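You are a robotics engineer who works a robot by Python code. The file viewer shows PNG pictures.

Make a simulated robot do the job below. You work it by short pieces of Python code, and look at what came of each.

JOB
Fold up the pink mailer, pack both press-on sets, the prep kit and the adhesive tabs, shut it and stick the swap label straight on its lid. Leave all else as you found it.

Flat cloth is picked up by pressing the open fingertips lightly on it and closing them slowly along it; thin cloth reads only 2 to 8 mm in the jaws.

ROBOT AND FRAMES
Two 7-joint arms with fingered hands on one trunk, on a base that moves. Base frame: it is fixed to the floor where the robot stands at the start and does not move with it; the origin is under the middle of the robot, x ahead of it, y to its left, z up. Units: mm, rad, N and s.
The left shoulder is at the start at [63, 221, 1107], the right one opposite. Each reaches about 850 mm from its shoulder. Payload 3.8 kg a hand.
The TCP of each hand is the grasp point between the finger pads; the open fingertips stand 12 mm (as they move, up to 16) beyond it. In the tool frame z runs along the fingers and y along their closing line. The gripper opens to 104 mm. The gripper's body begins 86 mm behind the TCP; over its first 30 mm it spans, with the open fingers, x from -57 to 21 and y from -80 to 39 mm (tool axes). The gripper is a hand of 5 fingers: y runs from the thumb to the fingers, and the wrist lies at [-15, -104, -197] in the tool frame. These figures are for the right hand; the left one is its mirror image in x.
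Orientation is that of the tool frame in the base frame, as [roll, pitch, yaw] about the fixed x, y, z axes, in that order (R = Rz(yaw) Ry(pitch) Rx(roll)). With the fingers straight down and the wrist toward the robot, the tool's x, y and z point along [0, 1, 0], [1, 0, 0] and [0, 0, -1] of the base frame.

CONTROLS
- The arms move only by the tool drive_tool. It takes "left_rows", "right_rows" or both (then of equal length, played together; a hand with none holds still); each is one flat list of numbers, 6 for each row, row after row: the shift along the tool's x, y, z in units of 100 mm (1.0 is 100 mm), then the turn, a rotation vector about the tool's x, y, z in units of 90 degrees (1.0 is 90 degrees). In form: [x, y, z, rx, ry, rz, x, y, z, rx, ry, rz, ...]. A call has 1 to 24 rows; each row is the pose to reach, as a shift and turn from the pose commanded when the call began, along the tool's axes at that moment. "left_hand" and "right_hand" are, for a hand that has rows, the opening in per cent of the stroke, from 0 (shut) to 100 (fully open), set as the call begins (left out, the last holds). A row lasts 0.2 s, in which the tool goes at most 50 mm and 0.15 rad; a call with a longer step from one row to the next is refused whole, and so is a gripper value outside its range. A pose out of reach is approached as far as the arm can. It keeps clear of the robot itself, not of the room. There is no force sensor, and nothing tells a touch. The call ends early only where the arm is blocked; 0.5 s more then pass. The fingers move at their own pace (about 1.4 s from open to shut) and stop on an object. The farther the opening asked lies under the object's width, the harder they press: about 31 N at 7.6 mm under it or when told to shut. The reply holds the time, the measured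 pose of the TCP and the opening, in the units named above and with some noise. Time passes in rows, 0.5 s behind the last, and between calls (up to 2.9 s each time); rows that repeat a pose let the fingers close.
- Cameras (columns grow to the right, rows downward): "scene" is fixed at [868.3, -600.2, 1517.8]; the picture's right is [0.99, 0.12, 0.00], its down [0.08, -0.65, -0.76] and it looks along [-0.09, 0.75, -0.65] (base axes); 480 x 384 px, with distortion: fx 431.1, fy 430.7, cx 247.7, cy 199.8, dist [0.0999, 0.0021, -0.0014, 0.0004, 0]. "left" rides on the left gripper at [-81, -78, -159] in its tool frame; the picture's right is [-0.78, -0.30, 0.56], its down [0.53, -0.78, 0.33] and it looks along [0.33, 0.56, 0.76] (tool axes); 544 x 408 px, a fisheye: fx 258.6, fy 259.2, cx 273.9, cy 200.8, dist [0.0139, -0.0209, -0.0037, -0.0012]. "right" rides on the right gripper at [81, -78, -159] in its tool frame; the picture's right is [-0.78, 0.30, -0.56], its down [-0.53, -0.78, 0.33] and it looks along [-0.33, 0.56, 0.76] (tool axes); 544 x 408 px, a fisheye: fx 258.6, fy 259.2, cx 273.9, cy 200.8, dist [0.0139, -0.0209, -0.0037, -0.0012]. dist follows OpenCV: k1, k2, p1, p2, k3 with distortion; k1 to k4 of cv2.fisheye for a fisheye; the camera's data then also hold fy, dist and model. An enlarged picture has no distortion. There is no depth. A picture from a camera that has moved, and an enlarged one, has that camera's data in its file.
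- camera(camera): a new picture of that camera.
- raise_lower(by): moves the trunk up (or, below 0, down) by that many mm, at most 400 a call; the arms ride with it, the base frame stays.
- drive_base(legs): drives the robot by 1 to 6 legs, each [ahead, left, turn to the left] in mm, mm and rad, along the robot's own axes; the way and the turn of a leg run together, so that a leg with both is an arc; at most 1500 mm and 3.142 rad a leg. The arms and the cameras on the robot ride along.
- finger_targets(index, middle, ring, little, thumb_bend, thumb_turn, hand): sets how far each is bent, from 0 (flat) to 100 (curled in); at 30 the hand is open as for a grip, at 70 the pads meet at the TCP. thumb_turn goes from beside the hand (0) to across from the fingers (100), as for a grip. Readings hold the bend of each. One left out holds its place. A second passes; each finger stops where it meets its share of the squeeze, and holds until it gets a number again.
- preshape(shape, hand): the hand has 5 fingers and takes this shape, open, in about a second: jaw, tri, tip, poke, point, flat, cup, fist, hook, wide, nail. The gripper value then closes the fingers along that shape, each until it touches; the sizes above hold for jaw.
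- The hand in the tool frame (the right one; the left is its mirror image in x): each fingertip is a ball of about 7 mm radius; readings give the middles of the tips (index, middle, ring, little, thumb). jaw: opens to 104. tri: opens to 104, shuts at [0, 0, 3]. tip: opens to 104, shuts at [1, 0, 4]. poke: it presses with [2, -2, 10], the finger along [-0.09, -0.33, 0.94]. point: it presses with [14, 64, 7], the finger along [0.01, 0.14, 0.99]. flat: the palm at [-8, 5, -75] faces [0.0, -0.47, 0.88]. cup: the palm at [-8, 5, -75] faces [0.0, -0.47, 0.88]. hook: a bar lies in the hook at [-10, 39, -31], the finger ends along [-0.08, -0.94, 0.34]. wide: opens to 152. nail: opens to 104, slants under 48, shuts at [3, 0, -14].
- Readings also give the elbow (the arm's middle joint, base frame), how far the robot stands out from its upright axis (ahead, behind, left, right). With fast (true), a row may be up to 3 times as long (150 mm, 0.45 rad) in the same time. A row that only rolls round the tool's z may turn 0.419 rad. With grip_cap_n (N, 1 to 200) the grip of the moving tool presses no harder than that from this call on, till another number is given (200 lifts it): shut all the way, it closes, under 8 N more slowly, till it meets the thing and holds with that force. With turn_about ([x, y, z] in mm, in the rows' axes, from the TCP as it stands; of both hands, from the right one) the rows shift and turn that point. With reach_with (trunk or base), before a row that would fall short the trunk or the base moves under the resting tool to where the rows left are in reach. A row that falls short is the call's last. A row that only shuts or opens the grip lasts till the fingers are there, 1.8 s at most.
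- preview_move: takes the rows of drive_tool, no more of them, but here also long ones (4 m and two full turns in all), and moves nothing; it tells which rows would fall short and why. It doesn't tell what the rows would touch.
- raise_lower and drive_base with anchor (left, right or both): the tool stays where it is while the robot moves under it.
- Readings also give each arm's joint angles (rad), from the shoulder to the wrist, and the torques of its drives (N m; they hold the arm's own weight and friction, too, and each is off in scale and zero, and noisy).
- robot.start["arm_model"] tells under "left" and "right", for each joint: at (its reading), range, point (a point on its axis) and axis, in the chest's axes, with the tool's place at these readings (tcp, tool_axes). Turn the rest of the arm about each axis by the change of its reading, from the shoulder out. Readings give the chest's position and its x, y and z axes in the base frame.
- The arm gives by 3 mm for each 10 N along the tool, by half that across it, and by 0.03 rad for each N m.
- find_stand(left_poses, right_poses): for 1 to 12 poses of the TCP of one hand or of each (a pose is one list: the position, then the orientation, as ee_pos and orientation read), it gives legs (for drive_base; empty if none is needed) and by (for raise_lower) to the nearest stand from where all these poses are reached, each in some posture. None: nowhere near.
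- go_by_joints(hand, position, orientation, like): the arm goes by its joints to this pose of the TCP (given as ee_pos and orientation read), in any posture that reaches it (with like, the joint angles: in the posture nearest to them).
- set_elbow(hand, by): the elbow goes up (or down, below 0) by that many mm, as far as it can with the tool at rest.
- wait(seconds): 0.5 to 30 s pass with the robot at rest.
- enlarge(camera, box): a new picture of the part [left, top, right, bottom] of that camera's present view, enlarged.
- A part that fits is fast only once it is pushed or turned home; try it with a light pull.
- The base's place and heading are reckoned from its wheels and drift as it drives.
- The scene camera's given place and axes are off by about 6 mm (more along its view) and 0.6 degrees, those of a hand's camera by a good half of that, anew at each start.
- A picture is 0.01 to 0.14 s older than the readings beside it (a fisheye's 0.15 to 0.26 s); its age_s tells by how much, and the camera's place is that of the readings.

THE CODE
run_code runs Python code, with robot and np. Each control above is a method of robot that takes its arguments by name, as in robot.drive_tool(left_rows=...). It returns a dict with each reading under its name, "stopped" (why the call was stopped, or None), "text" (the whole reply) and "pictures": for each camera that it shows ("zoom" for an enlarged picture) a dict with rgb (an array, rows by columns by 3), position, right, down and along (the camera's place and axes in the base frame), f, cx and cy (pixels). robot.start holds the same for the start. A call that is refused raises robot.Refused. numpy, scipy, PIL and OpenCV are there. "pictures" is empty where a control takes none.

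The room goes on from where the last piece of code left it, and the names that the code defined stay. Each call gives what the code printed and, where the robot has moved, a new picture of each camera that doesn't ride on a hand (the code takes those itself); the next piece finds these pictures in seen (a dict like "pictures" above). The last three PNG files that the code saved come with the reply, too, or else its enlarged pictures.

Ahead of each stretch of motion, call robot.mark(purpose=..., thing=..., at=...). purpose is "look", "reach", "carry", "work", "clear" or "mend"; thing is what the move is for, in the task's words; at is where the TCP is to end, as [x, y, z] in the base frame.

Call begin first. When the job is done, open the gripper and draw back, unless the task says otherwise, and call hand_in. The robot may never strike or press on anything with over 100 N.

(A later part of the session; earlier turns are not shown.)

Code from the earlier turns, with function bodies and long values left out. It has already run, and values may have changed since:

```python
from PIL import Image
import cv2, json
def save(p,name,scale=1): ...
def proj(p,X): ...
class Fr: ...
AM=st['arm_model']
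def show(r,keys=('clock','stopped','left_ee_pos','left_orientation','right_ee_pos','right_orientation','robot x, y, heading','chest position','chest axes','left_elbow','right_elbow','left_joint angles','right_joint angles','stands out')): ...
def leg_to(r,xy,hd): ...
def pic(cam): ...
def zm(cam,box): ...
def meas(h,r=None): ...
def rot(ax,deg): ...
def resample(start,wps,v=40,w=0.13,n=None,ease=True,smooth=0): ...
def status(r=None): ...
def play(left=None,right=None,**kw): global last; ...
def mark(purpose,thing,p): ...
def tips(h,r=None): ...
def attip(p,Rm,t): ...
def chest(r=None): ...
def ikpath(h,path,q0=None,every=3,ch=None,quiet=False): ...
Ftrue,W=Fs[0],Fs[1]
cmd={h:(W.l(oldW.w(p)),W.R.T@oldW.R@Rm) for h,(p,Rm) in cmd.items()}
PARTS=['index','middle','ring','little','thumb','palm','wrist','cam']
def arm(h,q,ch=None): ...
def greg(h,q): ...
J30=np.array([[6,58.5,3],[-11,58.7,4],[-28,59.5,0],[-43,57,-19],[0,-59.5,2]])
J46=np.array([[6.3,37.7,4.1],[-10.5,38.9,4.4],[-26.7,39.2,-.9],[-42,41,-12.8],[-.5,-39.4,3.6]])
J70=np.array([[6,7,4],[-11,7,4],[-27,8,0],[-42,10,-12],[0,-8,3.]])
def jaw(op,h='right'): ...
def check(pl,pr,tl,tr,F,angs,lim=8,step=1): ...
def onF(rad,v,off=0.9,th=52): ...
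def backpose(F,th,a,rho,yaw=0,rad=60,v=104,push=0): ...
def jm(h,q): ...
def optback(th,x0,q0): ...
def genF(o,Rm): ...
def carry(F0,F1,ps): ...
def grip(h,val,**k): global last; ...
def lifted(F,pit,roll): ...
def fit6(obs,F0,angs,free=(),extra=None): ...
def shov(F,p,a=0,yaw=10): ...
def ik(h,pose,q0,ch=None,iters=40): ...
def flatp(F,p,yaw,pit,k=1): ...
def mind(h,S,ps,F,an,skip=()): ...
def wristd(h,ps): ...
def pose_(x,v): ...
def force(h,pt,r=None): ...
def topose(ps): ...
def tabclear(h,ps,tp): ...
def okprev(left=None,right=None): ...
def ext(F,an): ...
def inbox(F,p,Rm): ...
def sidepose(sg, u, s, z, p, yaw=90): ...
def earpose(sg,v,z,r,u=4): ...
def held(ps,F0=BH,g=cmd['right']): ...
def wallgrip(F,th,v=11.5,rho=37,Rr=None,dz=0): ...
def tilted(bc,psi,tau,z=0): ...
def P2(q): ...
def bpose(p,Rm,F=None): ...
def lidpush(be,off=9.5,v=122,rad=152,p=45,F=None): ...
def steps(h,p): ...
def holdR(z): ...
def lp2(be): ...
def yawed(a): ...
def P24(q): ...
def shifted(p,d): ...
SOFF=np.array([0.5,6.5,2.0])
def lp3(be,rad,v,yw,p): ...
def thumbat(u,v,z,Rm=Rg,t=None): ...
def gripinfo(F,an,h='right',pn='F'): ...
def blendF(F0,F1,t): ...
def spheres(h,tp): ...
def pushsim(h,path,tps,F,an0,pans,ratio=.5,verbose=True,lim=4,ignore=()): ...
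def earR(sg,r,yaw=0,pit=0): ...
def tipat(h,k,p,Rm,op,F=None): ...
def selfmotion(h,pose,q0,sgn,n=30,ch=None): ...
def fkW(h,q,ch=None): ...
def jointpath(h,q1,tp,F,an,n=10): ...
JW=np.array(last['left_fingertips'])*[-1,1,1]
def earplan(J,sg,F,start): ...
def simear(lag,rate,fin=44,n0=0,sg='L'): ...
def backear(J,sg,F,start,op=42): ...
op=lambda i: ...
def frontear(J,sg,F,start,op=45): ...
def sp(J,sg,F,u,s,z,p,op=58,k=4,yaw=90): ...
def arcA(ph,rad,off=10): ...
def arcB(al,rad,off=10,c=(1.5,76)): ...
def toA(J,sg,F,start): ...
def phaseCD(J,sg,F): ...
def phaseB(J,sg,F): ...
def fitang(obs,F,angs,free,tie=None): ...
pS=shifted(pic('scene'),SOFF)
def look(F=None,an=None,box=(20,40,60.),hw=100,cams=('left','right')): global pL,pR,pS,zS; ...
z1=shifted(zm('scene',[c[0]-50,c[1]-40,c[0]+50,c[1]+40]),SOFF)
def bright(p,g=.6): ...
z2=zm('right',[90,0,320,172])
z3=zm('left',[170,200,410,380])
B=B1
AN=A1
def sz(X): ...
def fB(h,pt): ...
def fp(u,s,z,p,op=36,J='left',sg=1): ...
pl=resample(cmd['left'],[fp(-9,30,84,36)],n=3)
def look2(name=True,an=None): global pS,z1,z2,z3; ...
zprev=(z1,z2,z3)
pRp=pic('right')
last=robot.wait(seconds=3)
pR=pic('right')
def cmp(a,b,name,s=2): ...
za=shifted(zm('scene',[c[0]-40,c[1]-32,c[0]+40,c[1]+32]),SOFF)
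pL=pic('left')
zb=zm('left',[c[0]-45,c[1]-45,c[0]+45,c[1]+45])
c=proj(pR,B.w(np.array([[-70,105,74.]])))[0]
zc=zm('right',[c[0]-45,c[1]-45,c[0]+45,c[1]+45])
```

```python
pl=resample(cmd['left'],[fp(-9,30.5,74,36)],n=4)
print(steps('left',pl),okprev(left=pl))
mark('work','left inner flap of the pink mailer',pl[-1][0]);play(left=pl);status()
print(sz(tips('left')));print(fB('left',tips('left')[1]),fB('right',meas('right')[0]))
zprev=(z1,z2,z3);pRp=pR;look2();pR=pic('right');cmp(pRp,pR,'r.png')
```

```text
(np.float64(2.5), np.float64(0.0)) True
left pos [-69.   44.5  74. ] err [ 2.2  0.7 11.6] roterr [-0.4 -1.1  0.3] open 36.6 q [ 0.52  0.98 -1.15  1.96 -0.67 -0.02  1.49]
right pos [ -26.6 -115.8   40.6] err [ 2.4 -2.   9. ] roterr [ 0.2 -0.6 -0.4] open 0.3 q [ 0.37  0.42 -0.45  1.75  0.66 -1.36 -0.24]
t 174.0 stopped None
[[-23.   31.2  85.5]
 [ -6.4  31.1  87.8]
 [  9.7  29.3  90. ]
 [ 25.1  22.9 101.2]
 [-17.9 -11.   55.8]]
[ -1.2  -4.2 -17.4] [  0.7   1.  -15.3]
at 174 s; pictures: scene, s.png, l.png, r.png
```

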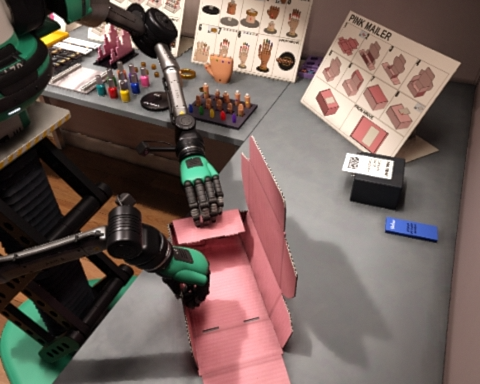

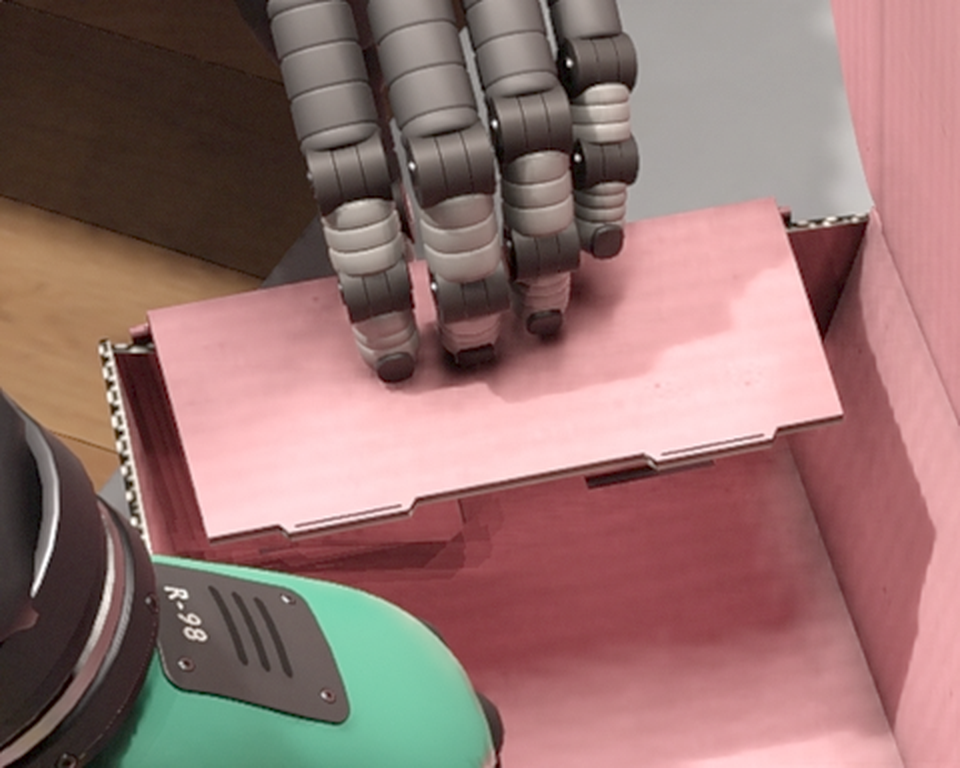

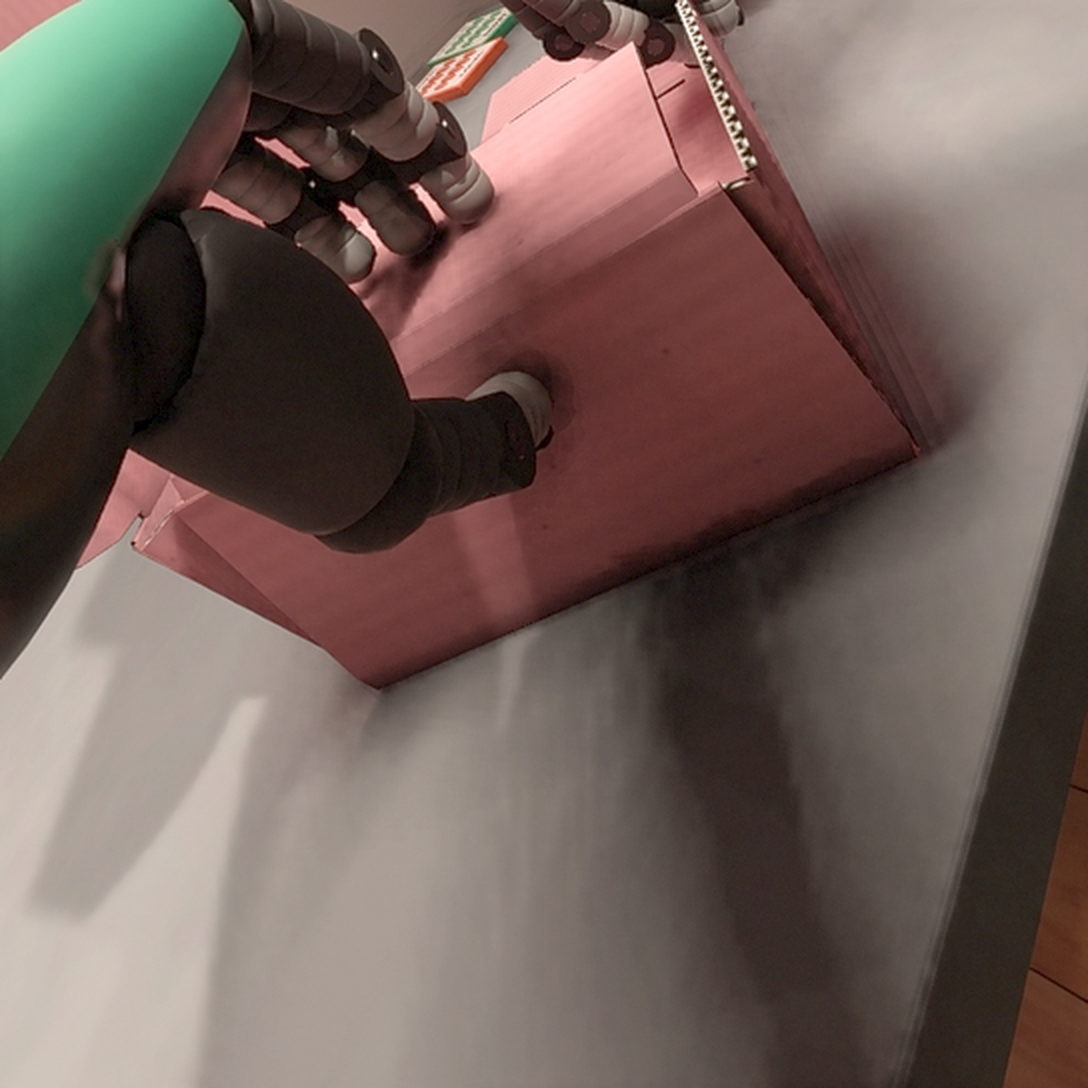

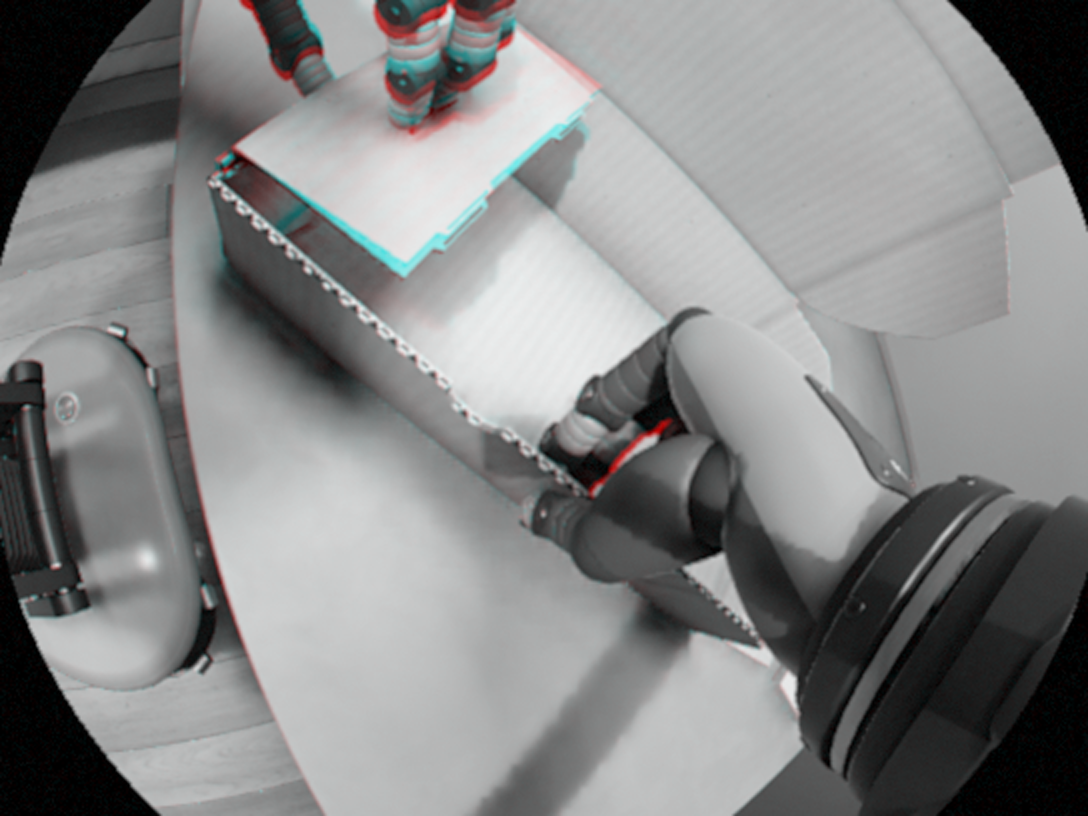

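```python
AN.update(oL=91,sL=48,iL=45,eFL=105,eBL=97,B=73.5)
look(box=(0,-140,40.),hw=110)
print(J70,J46,J30,JW,sep='\n');print(last['left_bend'],last['right_bend']);print(last['right_fingertips'])
print(PARTS)
```

```text
[[  6.   7.   4.]
 [-11.   7.   4.]
 [-27.   8.   0.]
 [-42.  10. -12.]
 [  0.  -8.   3.]]
[[  6.3  37.7   4.1]
 [-10.5  38.9   4.4]
 [-26.7  39.2  -0.9]
 [-42.   41.  -12.8]
 [ -0.5 -39.4   3.6]]
[[  6.   58.5   3. ]
 [-11.   58.7   4. ]
 [-28.   59.5   0. ]
 [-43.   57.  -19. ]
 [  0.  -59.5   2. ]]
[[  6.1  82.2 -14.5]
 [-10.5  81.3 -12. ]
 [-28.4  80.7 -15.5]
 [-44.6  75.7 -35.2]
 [ -0.1 -83.  -13.8]]
[56.0, 56.0, 56.0, 56.0, 56.0, 100.0] [71.0, 71.0, 72.0, 72.0, 69.0, 100.0]
[[5.0, 5.2, 2.9], [-12.2, 4.0, 1.6], [-27.0, 1.0, -2.9], [-41.7, 0.8, -13.5], [-1.0, -8.6, 2.6]]
['index', 'middle', 'ring', 'little', 'thumb', 'palm', 'wrist', 'cam']
at 174 s; pictures: s.png, l.png, r.png
```

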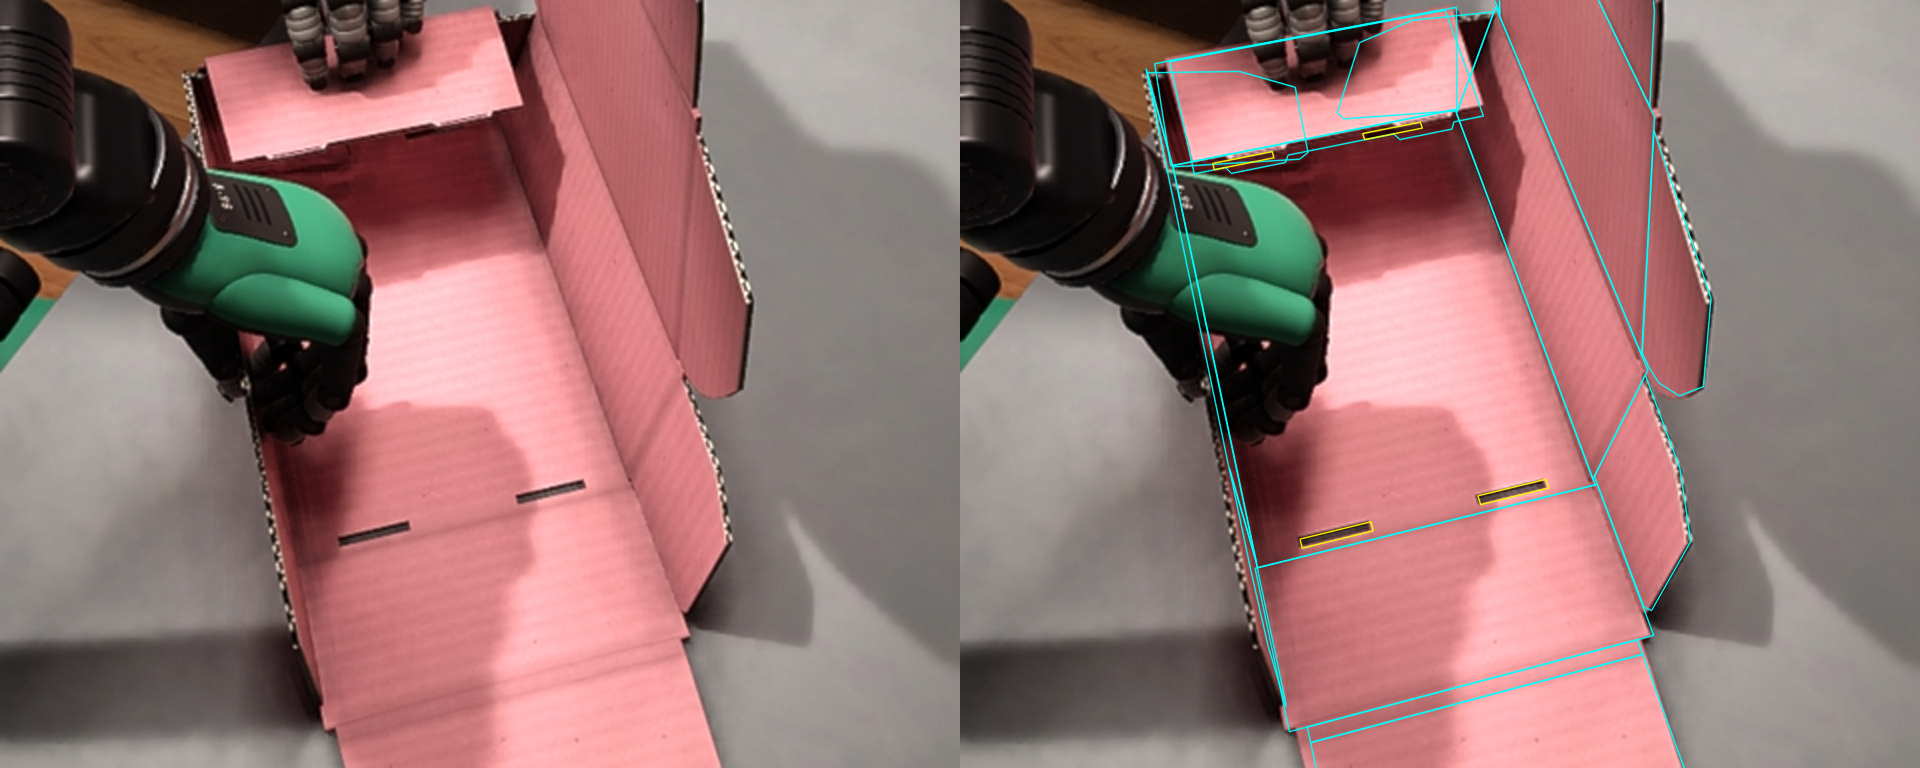

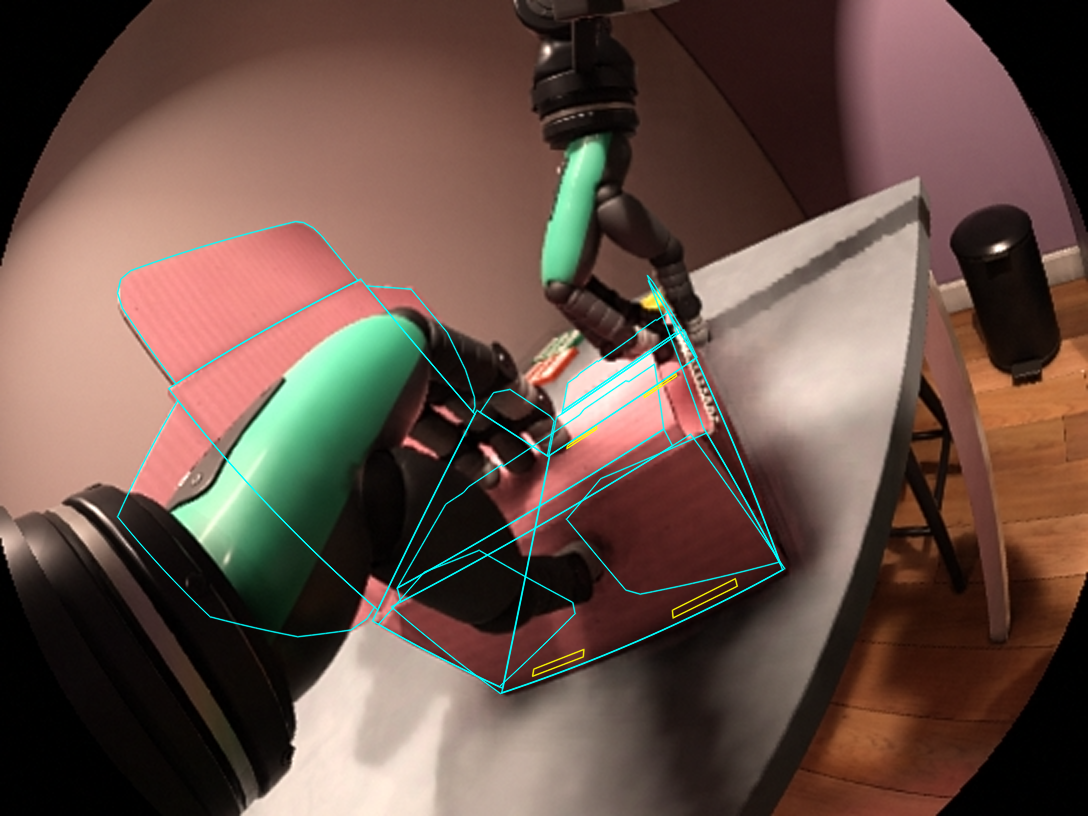

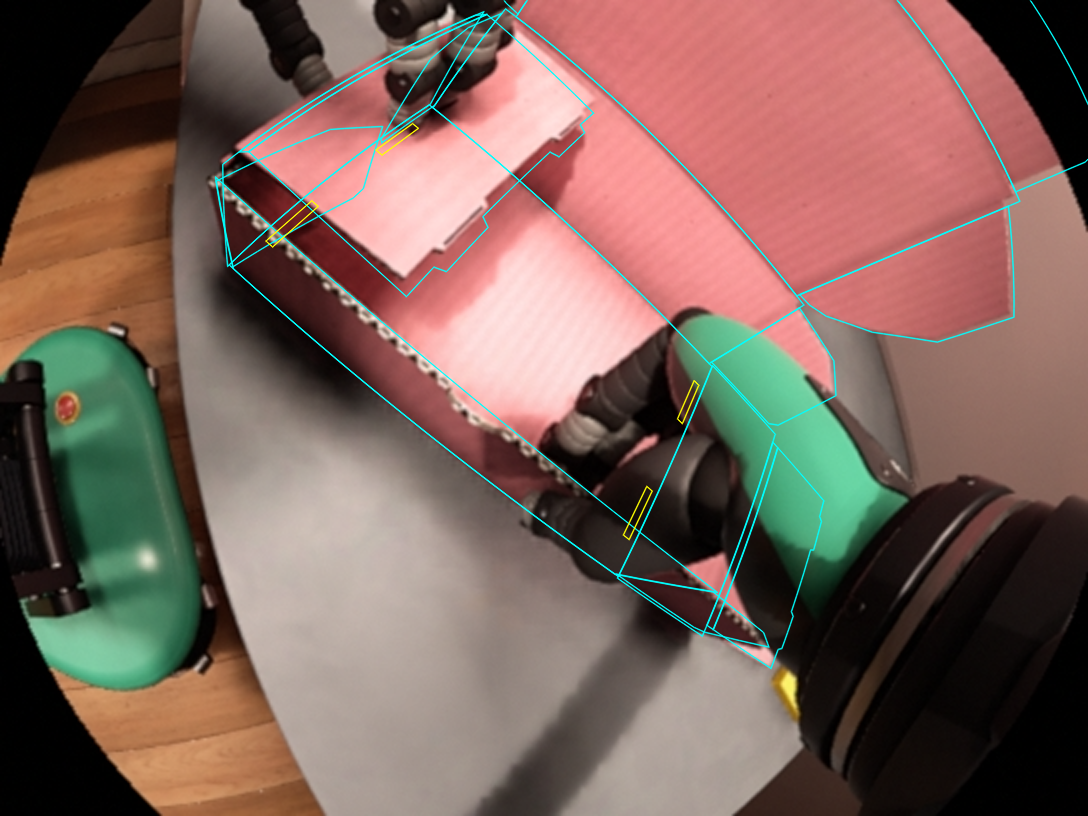

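```python
AN.update(sL=46,iL=42,F=84)
A2=dict(AN,F=73);J='right';sg=-1
p0,R0_=cmd['right'];print(B.l(p0).round(1),(B.R.T@R0_).round(2))
pb=B.l(p0);Rb=B.R.T@R0_
ta=lambda k,p,r,yw,op=42: tipat('right',k,[p[0],-p[1],p[2]],earR(-1,r,yw),op,B)
w0=[bpose(pb+[-2,0,10],Rb),bpose(pb+[-5,0,22],Rb),bpose(pb+[-12,-4,52],Rb),bpose([-70,-85,104],earR(-1,6,0,-7)),bpose([-10,-175,100],earR(-1,18,0,-3)),ta(0,[72,232,66],24,-3),ta(0,[93,212,30],19,0),ta(0,[91,167,18],16,0)]
w2=[ta(0,[70,165,19],16,0),ta(0,[52,158,21],16,0),ta(0,[38,145,23],17,0),ta(0,[30,127,24],20,0),ta(0,[29,108,24],24,0),ta(0,[33,86,24],28,0)]
pr0=w0[:2]+resample(w0[1],w0[2:],v=30,smooth=1);pr=pr0+resample(w0[-1],w2,v=17,ease=False)
print(len(pr0),len(pr),steps('right',pr))
A3=pushsim('right',pr,lambda i:jaw(min(42,(i+1)*16),'right'),B,A2,['eBR'],lim=7)
ikpath('right',pr,every=4);print(okprev(right=pr))
```

```text
[-80.8 -40.3  31.6] [[-0.13  0.98 -0.16]
 [ 0.99  0.13 -0.  ]
 [ 0.02 -0.16 -0.99]]
16 24 (np.float64(28.6), np.float64(0.091))
0 eBR 0(rin) | F/thumb:1 tab 29 oth 98 
1 eBR 0(rin) |  tab 40 oth 98 
2 eBR 0(rin) |  tab 55 oth 104 
3 eBR 0(rin) |  tab 72 oth 118 
4 eBR 0(rin) |  tab 84 oth 142 
5 eBR 0(mid) |  tab 88 oth 165 
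6 eBR 0(mid) |  tab 88 oth 188 
7 eBR 0(mid) |  tab 87 oth 211 
8 eBR 0(mid) |  tab 83 oth 235 
9 eBR 0(mid) |  tab 75 oth 259 
10 eBR 0(ind) |  tab 65 oth 282 
11 eBR 0(ind) |  tab 52 oth 300 
12 eBR 0(ind) |  tab 36 oth 292 
13 eBR 0(ind) |  tab 21 oth 260 
14 eBR 0(ind) |  tab 12 oth 231 
15 eBR 1(ind) |  tab 7 oth 208 
16 eBR 17(ind) | oR/middle:6 tab 8 oth 209 
17 eBR 32(ind) |  tab 9 oth 208 
18 eBR 49(ind) |  tab 11 oth 206 
19 eBR 66(ind) |  tab 12 oth 203 
20 eBR 83(ind) |  tab 12 oth 200 
21 eBR 100(ind) |  tab 10 oth 197 
22 eBR 117(ind) | oR/ring:6 tab 8 oth 187 
23 eBR 132(ind) | base/ring:5 oR/ring:5 tab 7 oth 173 
0 [ 0.37  0.43 -0.46  1.76  0.67 -1.37 -0.24] err 0.0 0.0 elbow [-356. -329.  191.] wrist [ -69. -179.  253.]
4 [ 0.48  0.48 -0.39  1.74  0.8  -1.44 -0.15] err 0.0 0.0 elbow [-330. -342.  210.] wrist [ -41. -214.  305.]
8 [ 0.83  0.37 -0.34  1.04  1.05 -1.35 -0.47] err 0.0 0.0 elbow [-252. -313.  262.] wrist [  76. -294.  287.]
12 [ 1.27  0.16 -0.32  0.2   1.15 -1.08 -0.99] err 68.9 11.7 elbow [-183. -254.  367.] wrist [ 134. -291.  287.]
16 [ 1.14  0.11 -0.38  0.2   1.12 -0.99 -0.9 ] err 1.8 0.3 elbow [-194. -239.  329.] wrist [ 111. -259.  208.]
20 [ 0.74  0.31 -0.4   0.95  1.1  -1.15 -0.54] err 0.0 0.0 elbow [-265. -297.  241.] wrist [  62. -267.  207.]
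23 [ 0.69  0.29 -0.38  0.98  1.17 -1.18 -0.49] err 0.0 0.0 elbow [-273. -289.  229.] wrist [  52. -252.  192.]
PREVIEW: right hand would fall short: row 11, 12, 13, 14, 15, 16 (row 11: the arm is stretched; short by 10.0 mm and 0.017 rad; another posture of the arm reaches the last pose; with reach_with the robot looks for a place from which the rows are in reach)
False
at 174 s; pictures: scene
```

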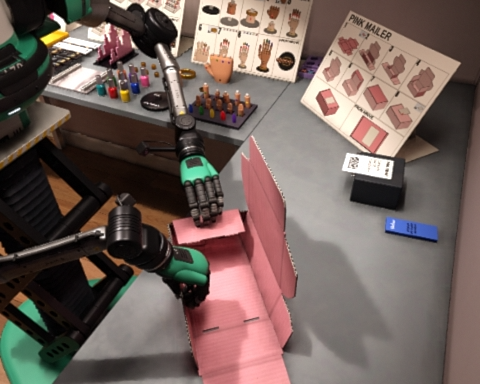

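```python
show(last)
x0,y0,h0=last['robot x, y, heading'];bc=W.l([x0,y0,0]);print('base in W',bc,np.degrees(h0-W.a));cp,cR=chest();print(cp,cR.round(2))
def chafter(du,dv,dth,dz=0):
    Rz_=rot('z',dth);return Rz_@(cp-[bc[0],bc[1],0])+[bc[0]+du,bc[1]+dv,dz],Rz_@cR
def span(v=-103,z=48,r=55,yw=0,u=0,pit=0): return bpose(*attip([u,v,z],earR(-1,r,yw,pit),[0,0,-14]))
Rp=[pr[8],pr[11],pr[12],pr[13],pr[15],pr[19],pr[23],ta(4,[-85,205,28],17,10),span(-150,70),span()]
Lp=[cmd['left'],fp(-9,30,55,36),fp(-9,16,42,10,15)]
for d in ((0,0,20),(30,0,15),(60,0,0),(50,-30,15),(70,-40,20),(40,-60,30)):
    ch=chafter(*d);print('==',d)
    for h,ps in (('right',Rp),('left',Lp)):
        q=np.array(last[h+'_joint angles']);o=[]
        for p_ in ps:
            q,e,ea,pts=ik(h,p_,q,ch,iters=60);o.append('%.1f/%.0f'%(q[3],max(e,ea)))
        print(h,' '.join(o),q.round(2),'elb',pts[3].round())
print(AM['left']['range'],AM['right']['range'])
```

```text
clock 174.0
stopped None
left_ee_pos [679.4, 57.8, 876.4]
left_orientation [2.497, -0.011, 0.425]
right_ee_pos [684.8, -108.0, 843.0]
right_orientation [-2.993, -0.013, 2.114]
robot x, y, heading [256.3, 109.7, -0.221]
chest position [241.8, 113.7, 1244.1]
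chest axes [[0.9758, -0.2125, -0.052], [0.2127, 0.9771, -0.0003], [0.0509, -0.0108, 0.9986]]
left_elbow [468.1, 523.6, 1080.2]
right_elbow [320.7, -238.7, 993.5]
left_joint angles [0.515, 0.979, -1.152, 1.955, -0.67, -0.023, 1.494]
right_joint angles [0.368, 0.421, -0.454, 1.754, 0.661, -1.361, -0.244]
stands out [533.0, 346.0, 523.0, 402.0]
base in W [-4.92959821e+02  2.32313295e-01 -8.02388017e+02] 0.29811055754038684
[-507.98754932    0.87836943  441.71198332] [[ 1.   -0.01  0.05]
 [ 0.01  1.    0.  ]
 [-0.05 -0.    1.  ]]
== (0, 0, 20)
right 1.5/0 0.7/0 0.6/0 0.8/0 1.0/0 1.3/0 1.4/0 1.5/0 0.8/0 1.0/0 [ 0.38  0.59 -0.03  0.99  1.69 -1.35 -0.47] elb [-234. -311.  220.]
left 1.7/0 1.6/0 1.7/0 [ 1.72  0.21 -2.35  1.67 -0.09 -0.09  1.78] elb [-291.  358.  446.]
== (30, 0, 15)
right 1.5/0 0.9/0 0.8/0 0.9/0 1.1/0 1.4/0 1.5/0 1.5/0 0.9/0 1.1/0 [ 0.37  0.55 -0.1   1.09  1.68 -1.33 -0.44] elb [-236. -322.  212.]
left 1.8/0 1.8/0 1.9/0 [ 1.67  0.42 -2.3   1.86  0.16 -0.22  1.41] elb [-260.  390.  434.]
== (60, 0, 0)
right 1.4/0 0.6/0 0.5/0 0.7/0 0.9/0 1.3/0 1.4/0 1.4/0 0.7/0 0.9/0 [ 0.6   0.35 -0.32  0.93  1.58 -1.37 -0.47] elb [-235. -308.  218.]
left 2.1/0 2.0/0 2.1/0 [ 1.25  0.97 -1.91  2.15  0.34 -0.48  0.88] elb [-242.  449.  361.]
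== (50, -30, 15)
right 1.6/0 1.1/0 1.0/0 1.1/0 1.2/0 1.5/0 1.6/0 1.6/0 1.1/0 1.2/0 [ 0.29  0.53 -0.1   1.23  1.64 -1.27 -0.36] elb [-236. -350.  200.]
left 1.9/0 1.8/0 1.9/0 [ 1.69  0.53 -2.34  1.94  0.08 -0.21  1.43] elb [-261.  387.  437.]
== (70, -40, 20)
right 1.8/0 1.3/0 1.3/0 1.3/0 1.4/0 1.7/0 1.7/0 1.8/0 1.3/0 1.4/0 [ 0.08  0.57  0.02  1.42  1.67 -1.21 -0.31] elb [-232. -373.  195.]
left 1.9/0 1.8/0 1.9/0 [ 1.72  0.46 -2.37  1.95 -0.05 -0.19  1.55] elb [-264.  378.  444.]
== (40, -60, 30)
right 1.8/0 1.3/0 1.3/0 1.3/0 1.5/0 1.7/0 1.7/0 1.8/0 1.3/0 1.4/0 [-0.05  0.58  0.22  1.43  1.68 -1.2  -0.31] elb [-232. -376.  197.]
left 1.6/0 1.6/0 1.7/0 [ 1.69  0.26 -2.31  1.69 -0.6   0.04  2.11] elb [-324.  337.  439.]
[[-1.15192, 2.96706], [-0.40143, 2.56563], [-2.56563, 2.56563], [0.03491, 2.51327], [-2.86234, 2.86234], [-2.00713, 2.00713], [-3.00197, 3.00197]] [[-1.15192, 2.96706], [-0.40143, 2.56563], [-2.56563, 2.56563], [0.03491, 2.51327], [-2.86234, 2.86234], [-2.00713, 2.00713], [-3.00197, 3.00197]]
at 174 s; pictures: none, as the robot has not moved
```

```python
pl=pr[:5];print(okprev(right=pl))
mark('clear','front wall of the pink mailer',pl[-1][0]);play(right=pl,right_hand=40);status()
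print(sz(tips('left')));print(fB('left',tips('left')[1]))
look(an=dict(AN,F=73),box=(0,20,40.),hw=100)
```

```text
True
left pos [-68.4  41.5  74.3] err [ 2.8 -2.3 11.9] roterr [-0.4 -1.1  0.1] open 36.0 q [ 0.51  0.97 -1.15  1.95 -0.67 -0.02  1.49]
right pos [   2.  -138.4   98.6] err [2.6 1.2 0.4] roterr [0.2 0.4 0. ] open 41.6 q [ 0.48  0.43 -0.35  1.73  0.76 -1.48 -0.18]
t 176.1 stopped None
[[-24.5  34.   85.9]
 [ -7.9  33.9  88.1]
 [  8.3  32.2  90.3]
 [ 23.6  25.9 101.5]
 [-19.1  -8.9  55.6]]
[  1.2   0.7 -15.7]
at 176 s; pictures: scene, s.png, l.png, r.png
```

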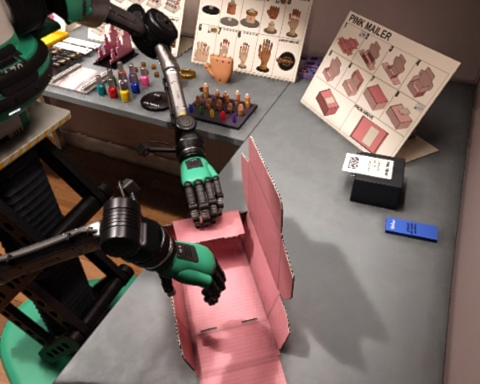

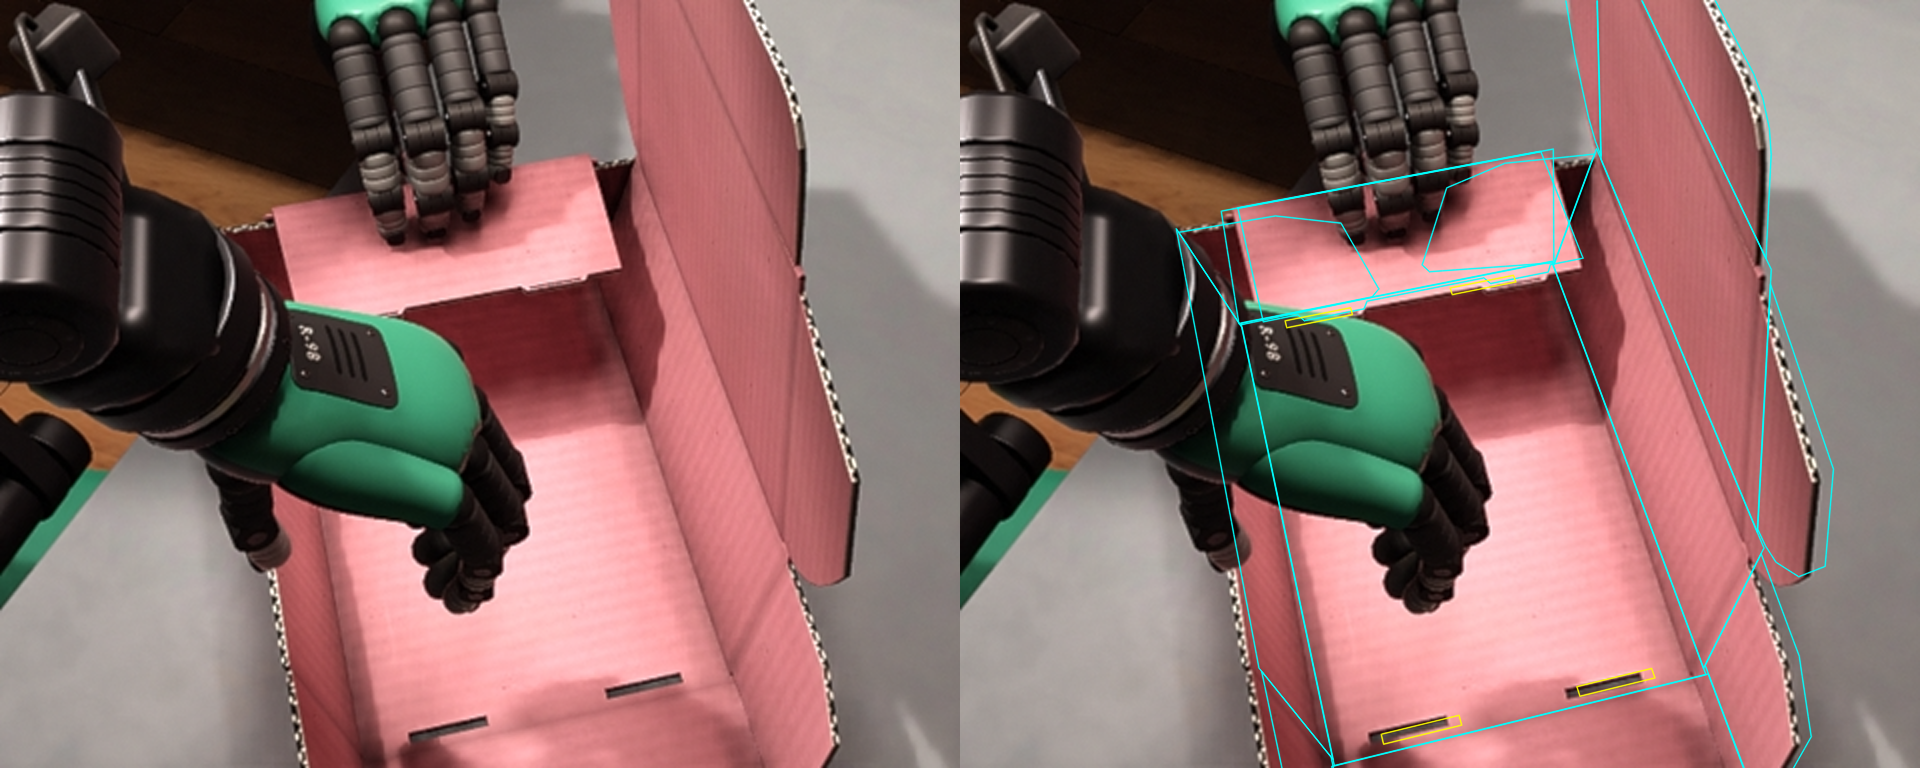

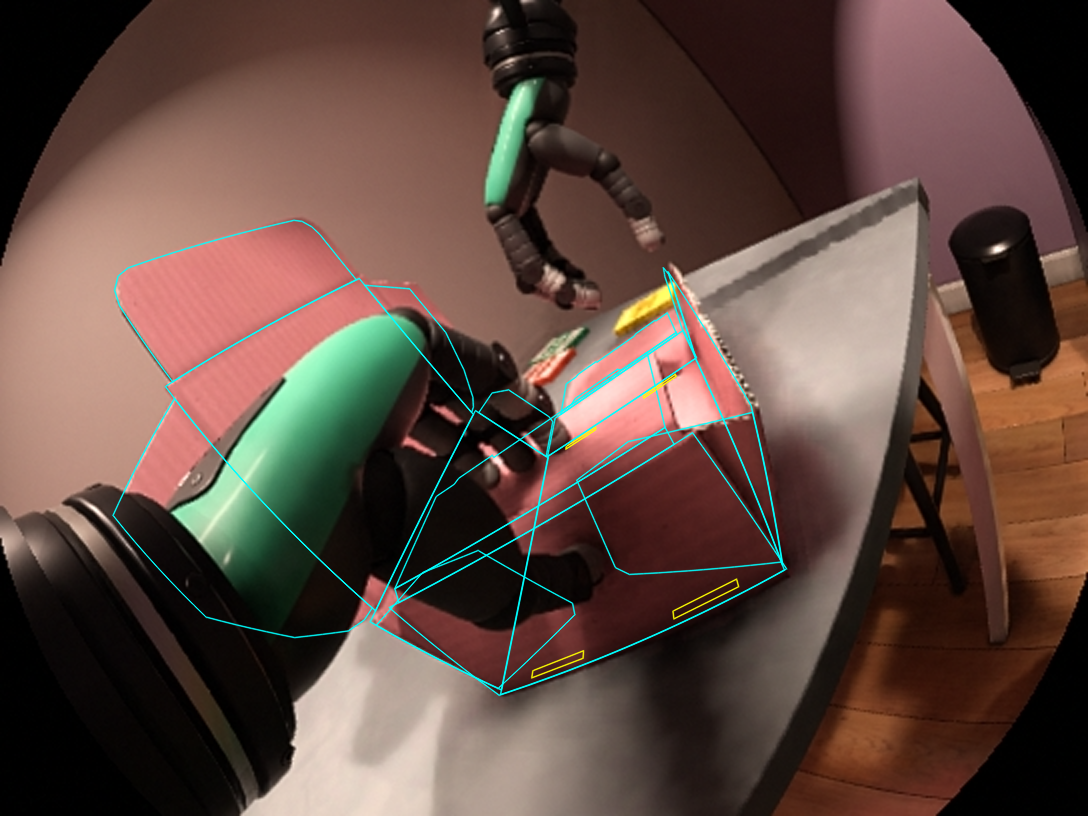

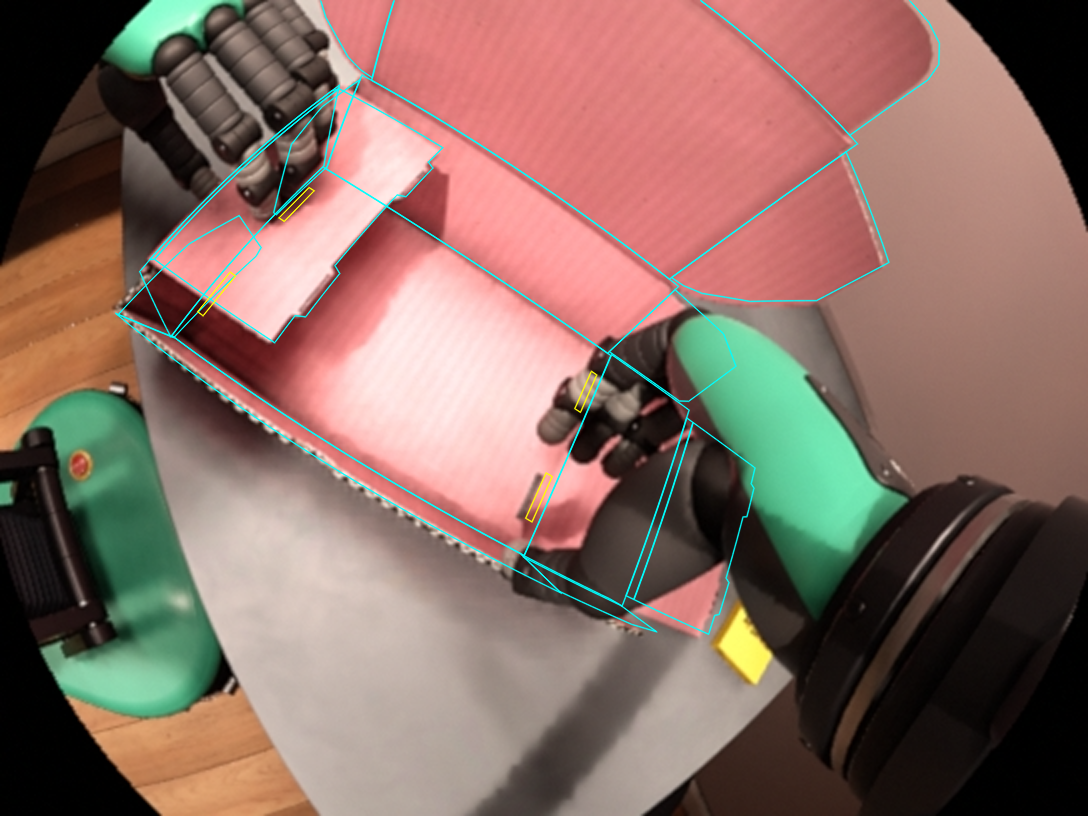

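```python
tgt=W.w(np.array([bc[0]+50,bc[1]-25,0.]))[:2]
leg=leg_to(last,tgt,h0+np.radians(15));print(leg)
mL=meas('left');mR=meas('right')
mark('reach','right ears of the pink mailer',cmd['right'][0])
last=robot.drive_base(legs=[leg],anchor='both');print(last['stopped']);print([l for l in last['text'].split('\n') if ':' not in l[:32]]);show(last);status()
print(fB('left',tips('left')[1]))
look(an=dict(AN,F=73),box=(0,0,40.),hw=110)
```

```text
[46.2775890779518, -31.643241921219325, 0.2617993877991494]
None
[]
clock 179.5
stopped None
left_ee_pos [679.9, 54.0, 874.9]
left_orientation [2.497, -0.009, 0.413]
right_ee_pos [705.9, -140.3, 902.1]
right_orientation [-3.017, -0.092, 2.01]
robot x, y, heading [301.9, 72.4, 0.04]
chest position [286.4, 72.8, 1242.6]
chest axes [[0.9977, 0.0424, -0.0535], [-0.0424, 0.9991, 0.0002], [0.0534, 0.0021, 0.9986]]
left_elbow [445.5, 504.6, 1082.9]
right_elbow [359.9, -308.6, 998.3]
left_joint angles [0.74, 0.869, -1.414, 1.927, -0.661, 0.075, 1.475]
right_joint angles [-0.003, 0.6, -0.014, 2.157, 0.763, -1.464, 0.005]
stands out [469.0, 377.0, 494.0, 460.0]
left pos [-67.7  41.   72.5] err [ 3.5 -2.9 10.1] roterr [-0.4 -1.  -0.3] open 37.3 q [ 0.74  0.87 -1.41  1.93 -0.66  0.08  1.48]
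right pos [   1.3 -142.6   99.7] err [ 1.8 -3.   1.5] roterr [ 0.3 -0.  -0.2] open 41.6 q [-0.    0.6  -0.01  2.16  0.76 -1.46  0.  ]
t 179.5 stopped None
[  1.2  -1.5 -17.8]
at 180 s; pictures: scene, s.png, l.png, r.png
```

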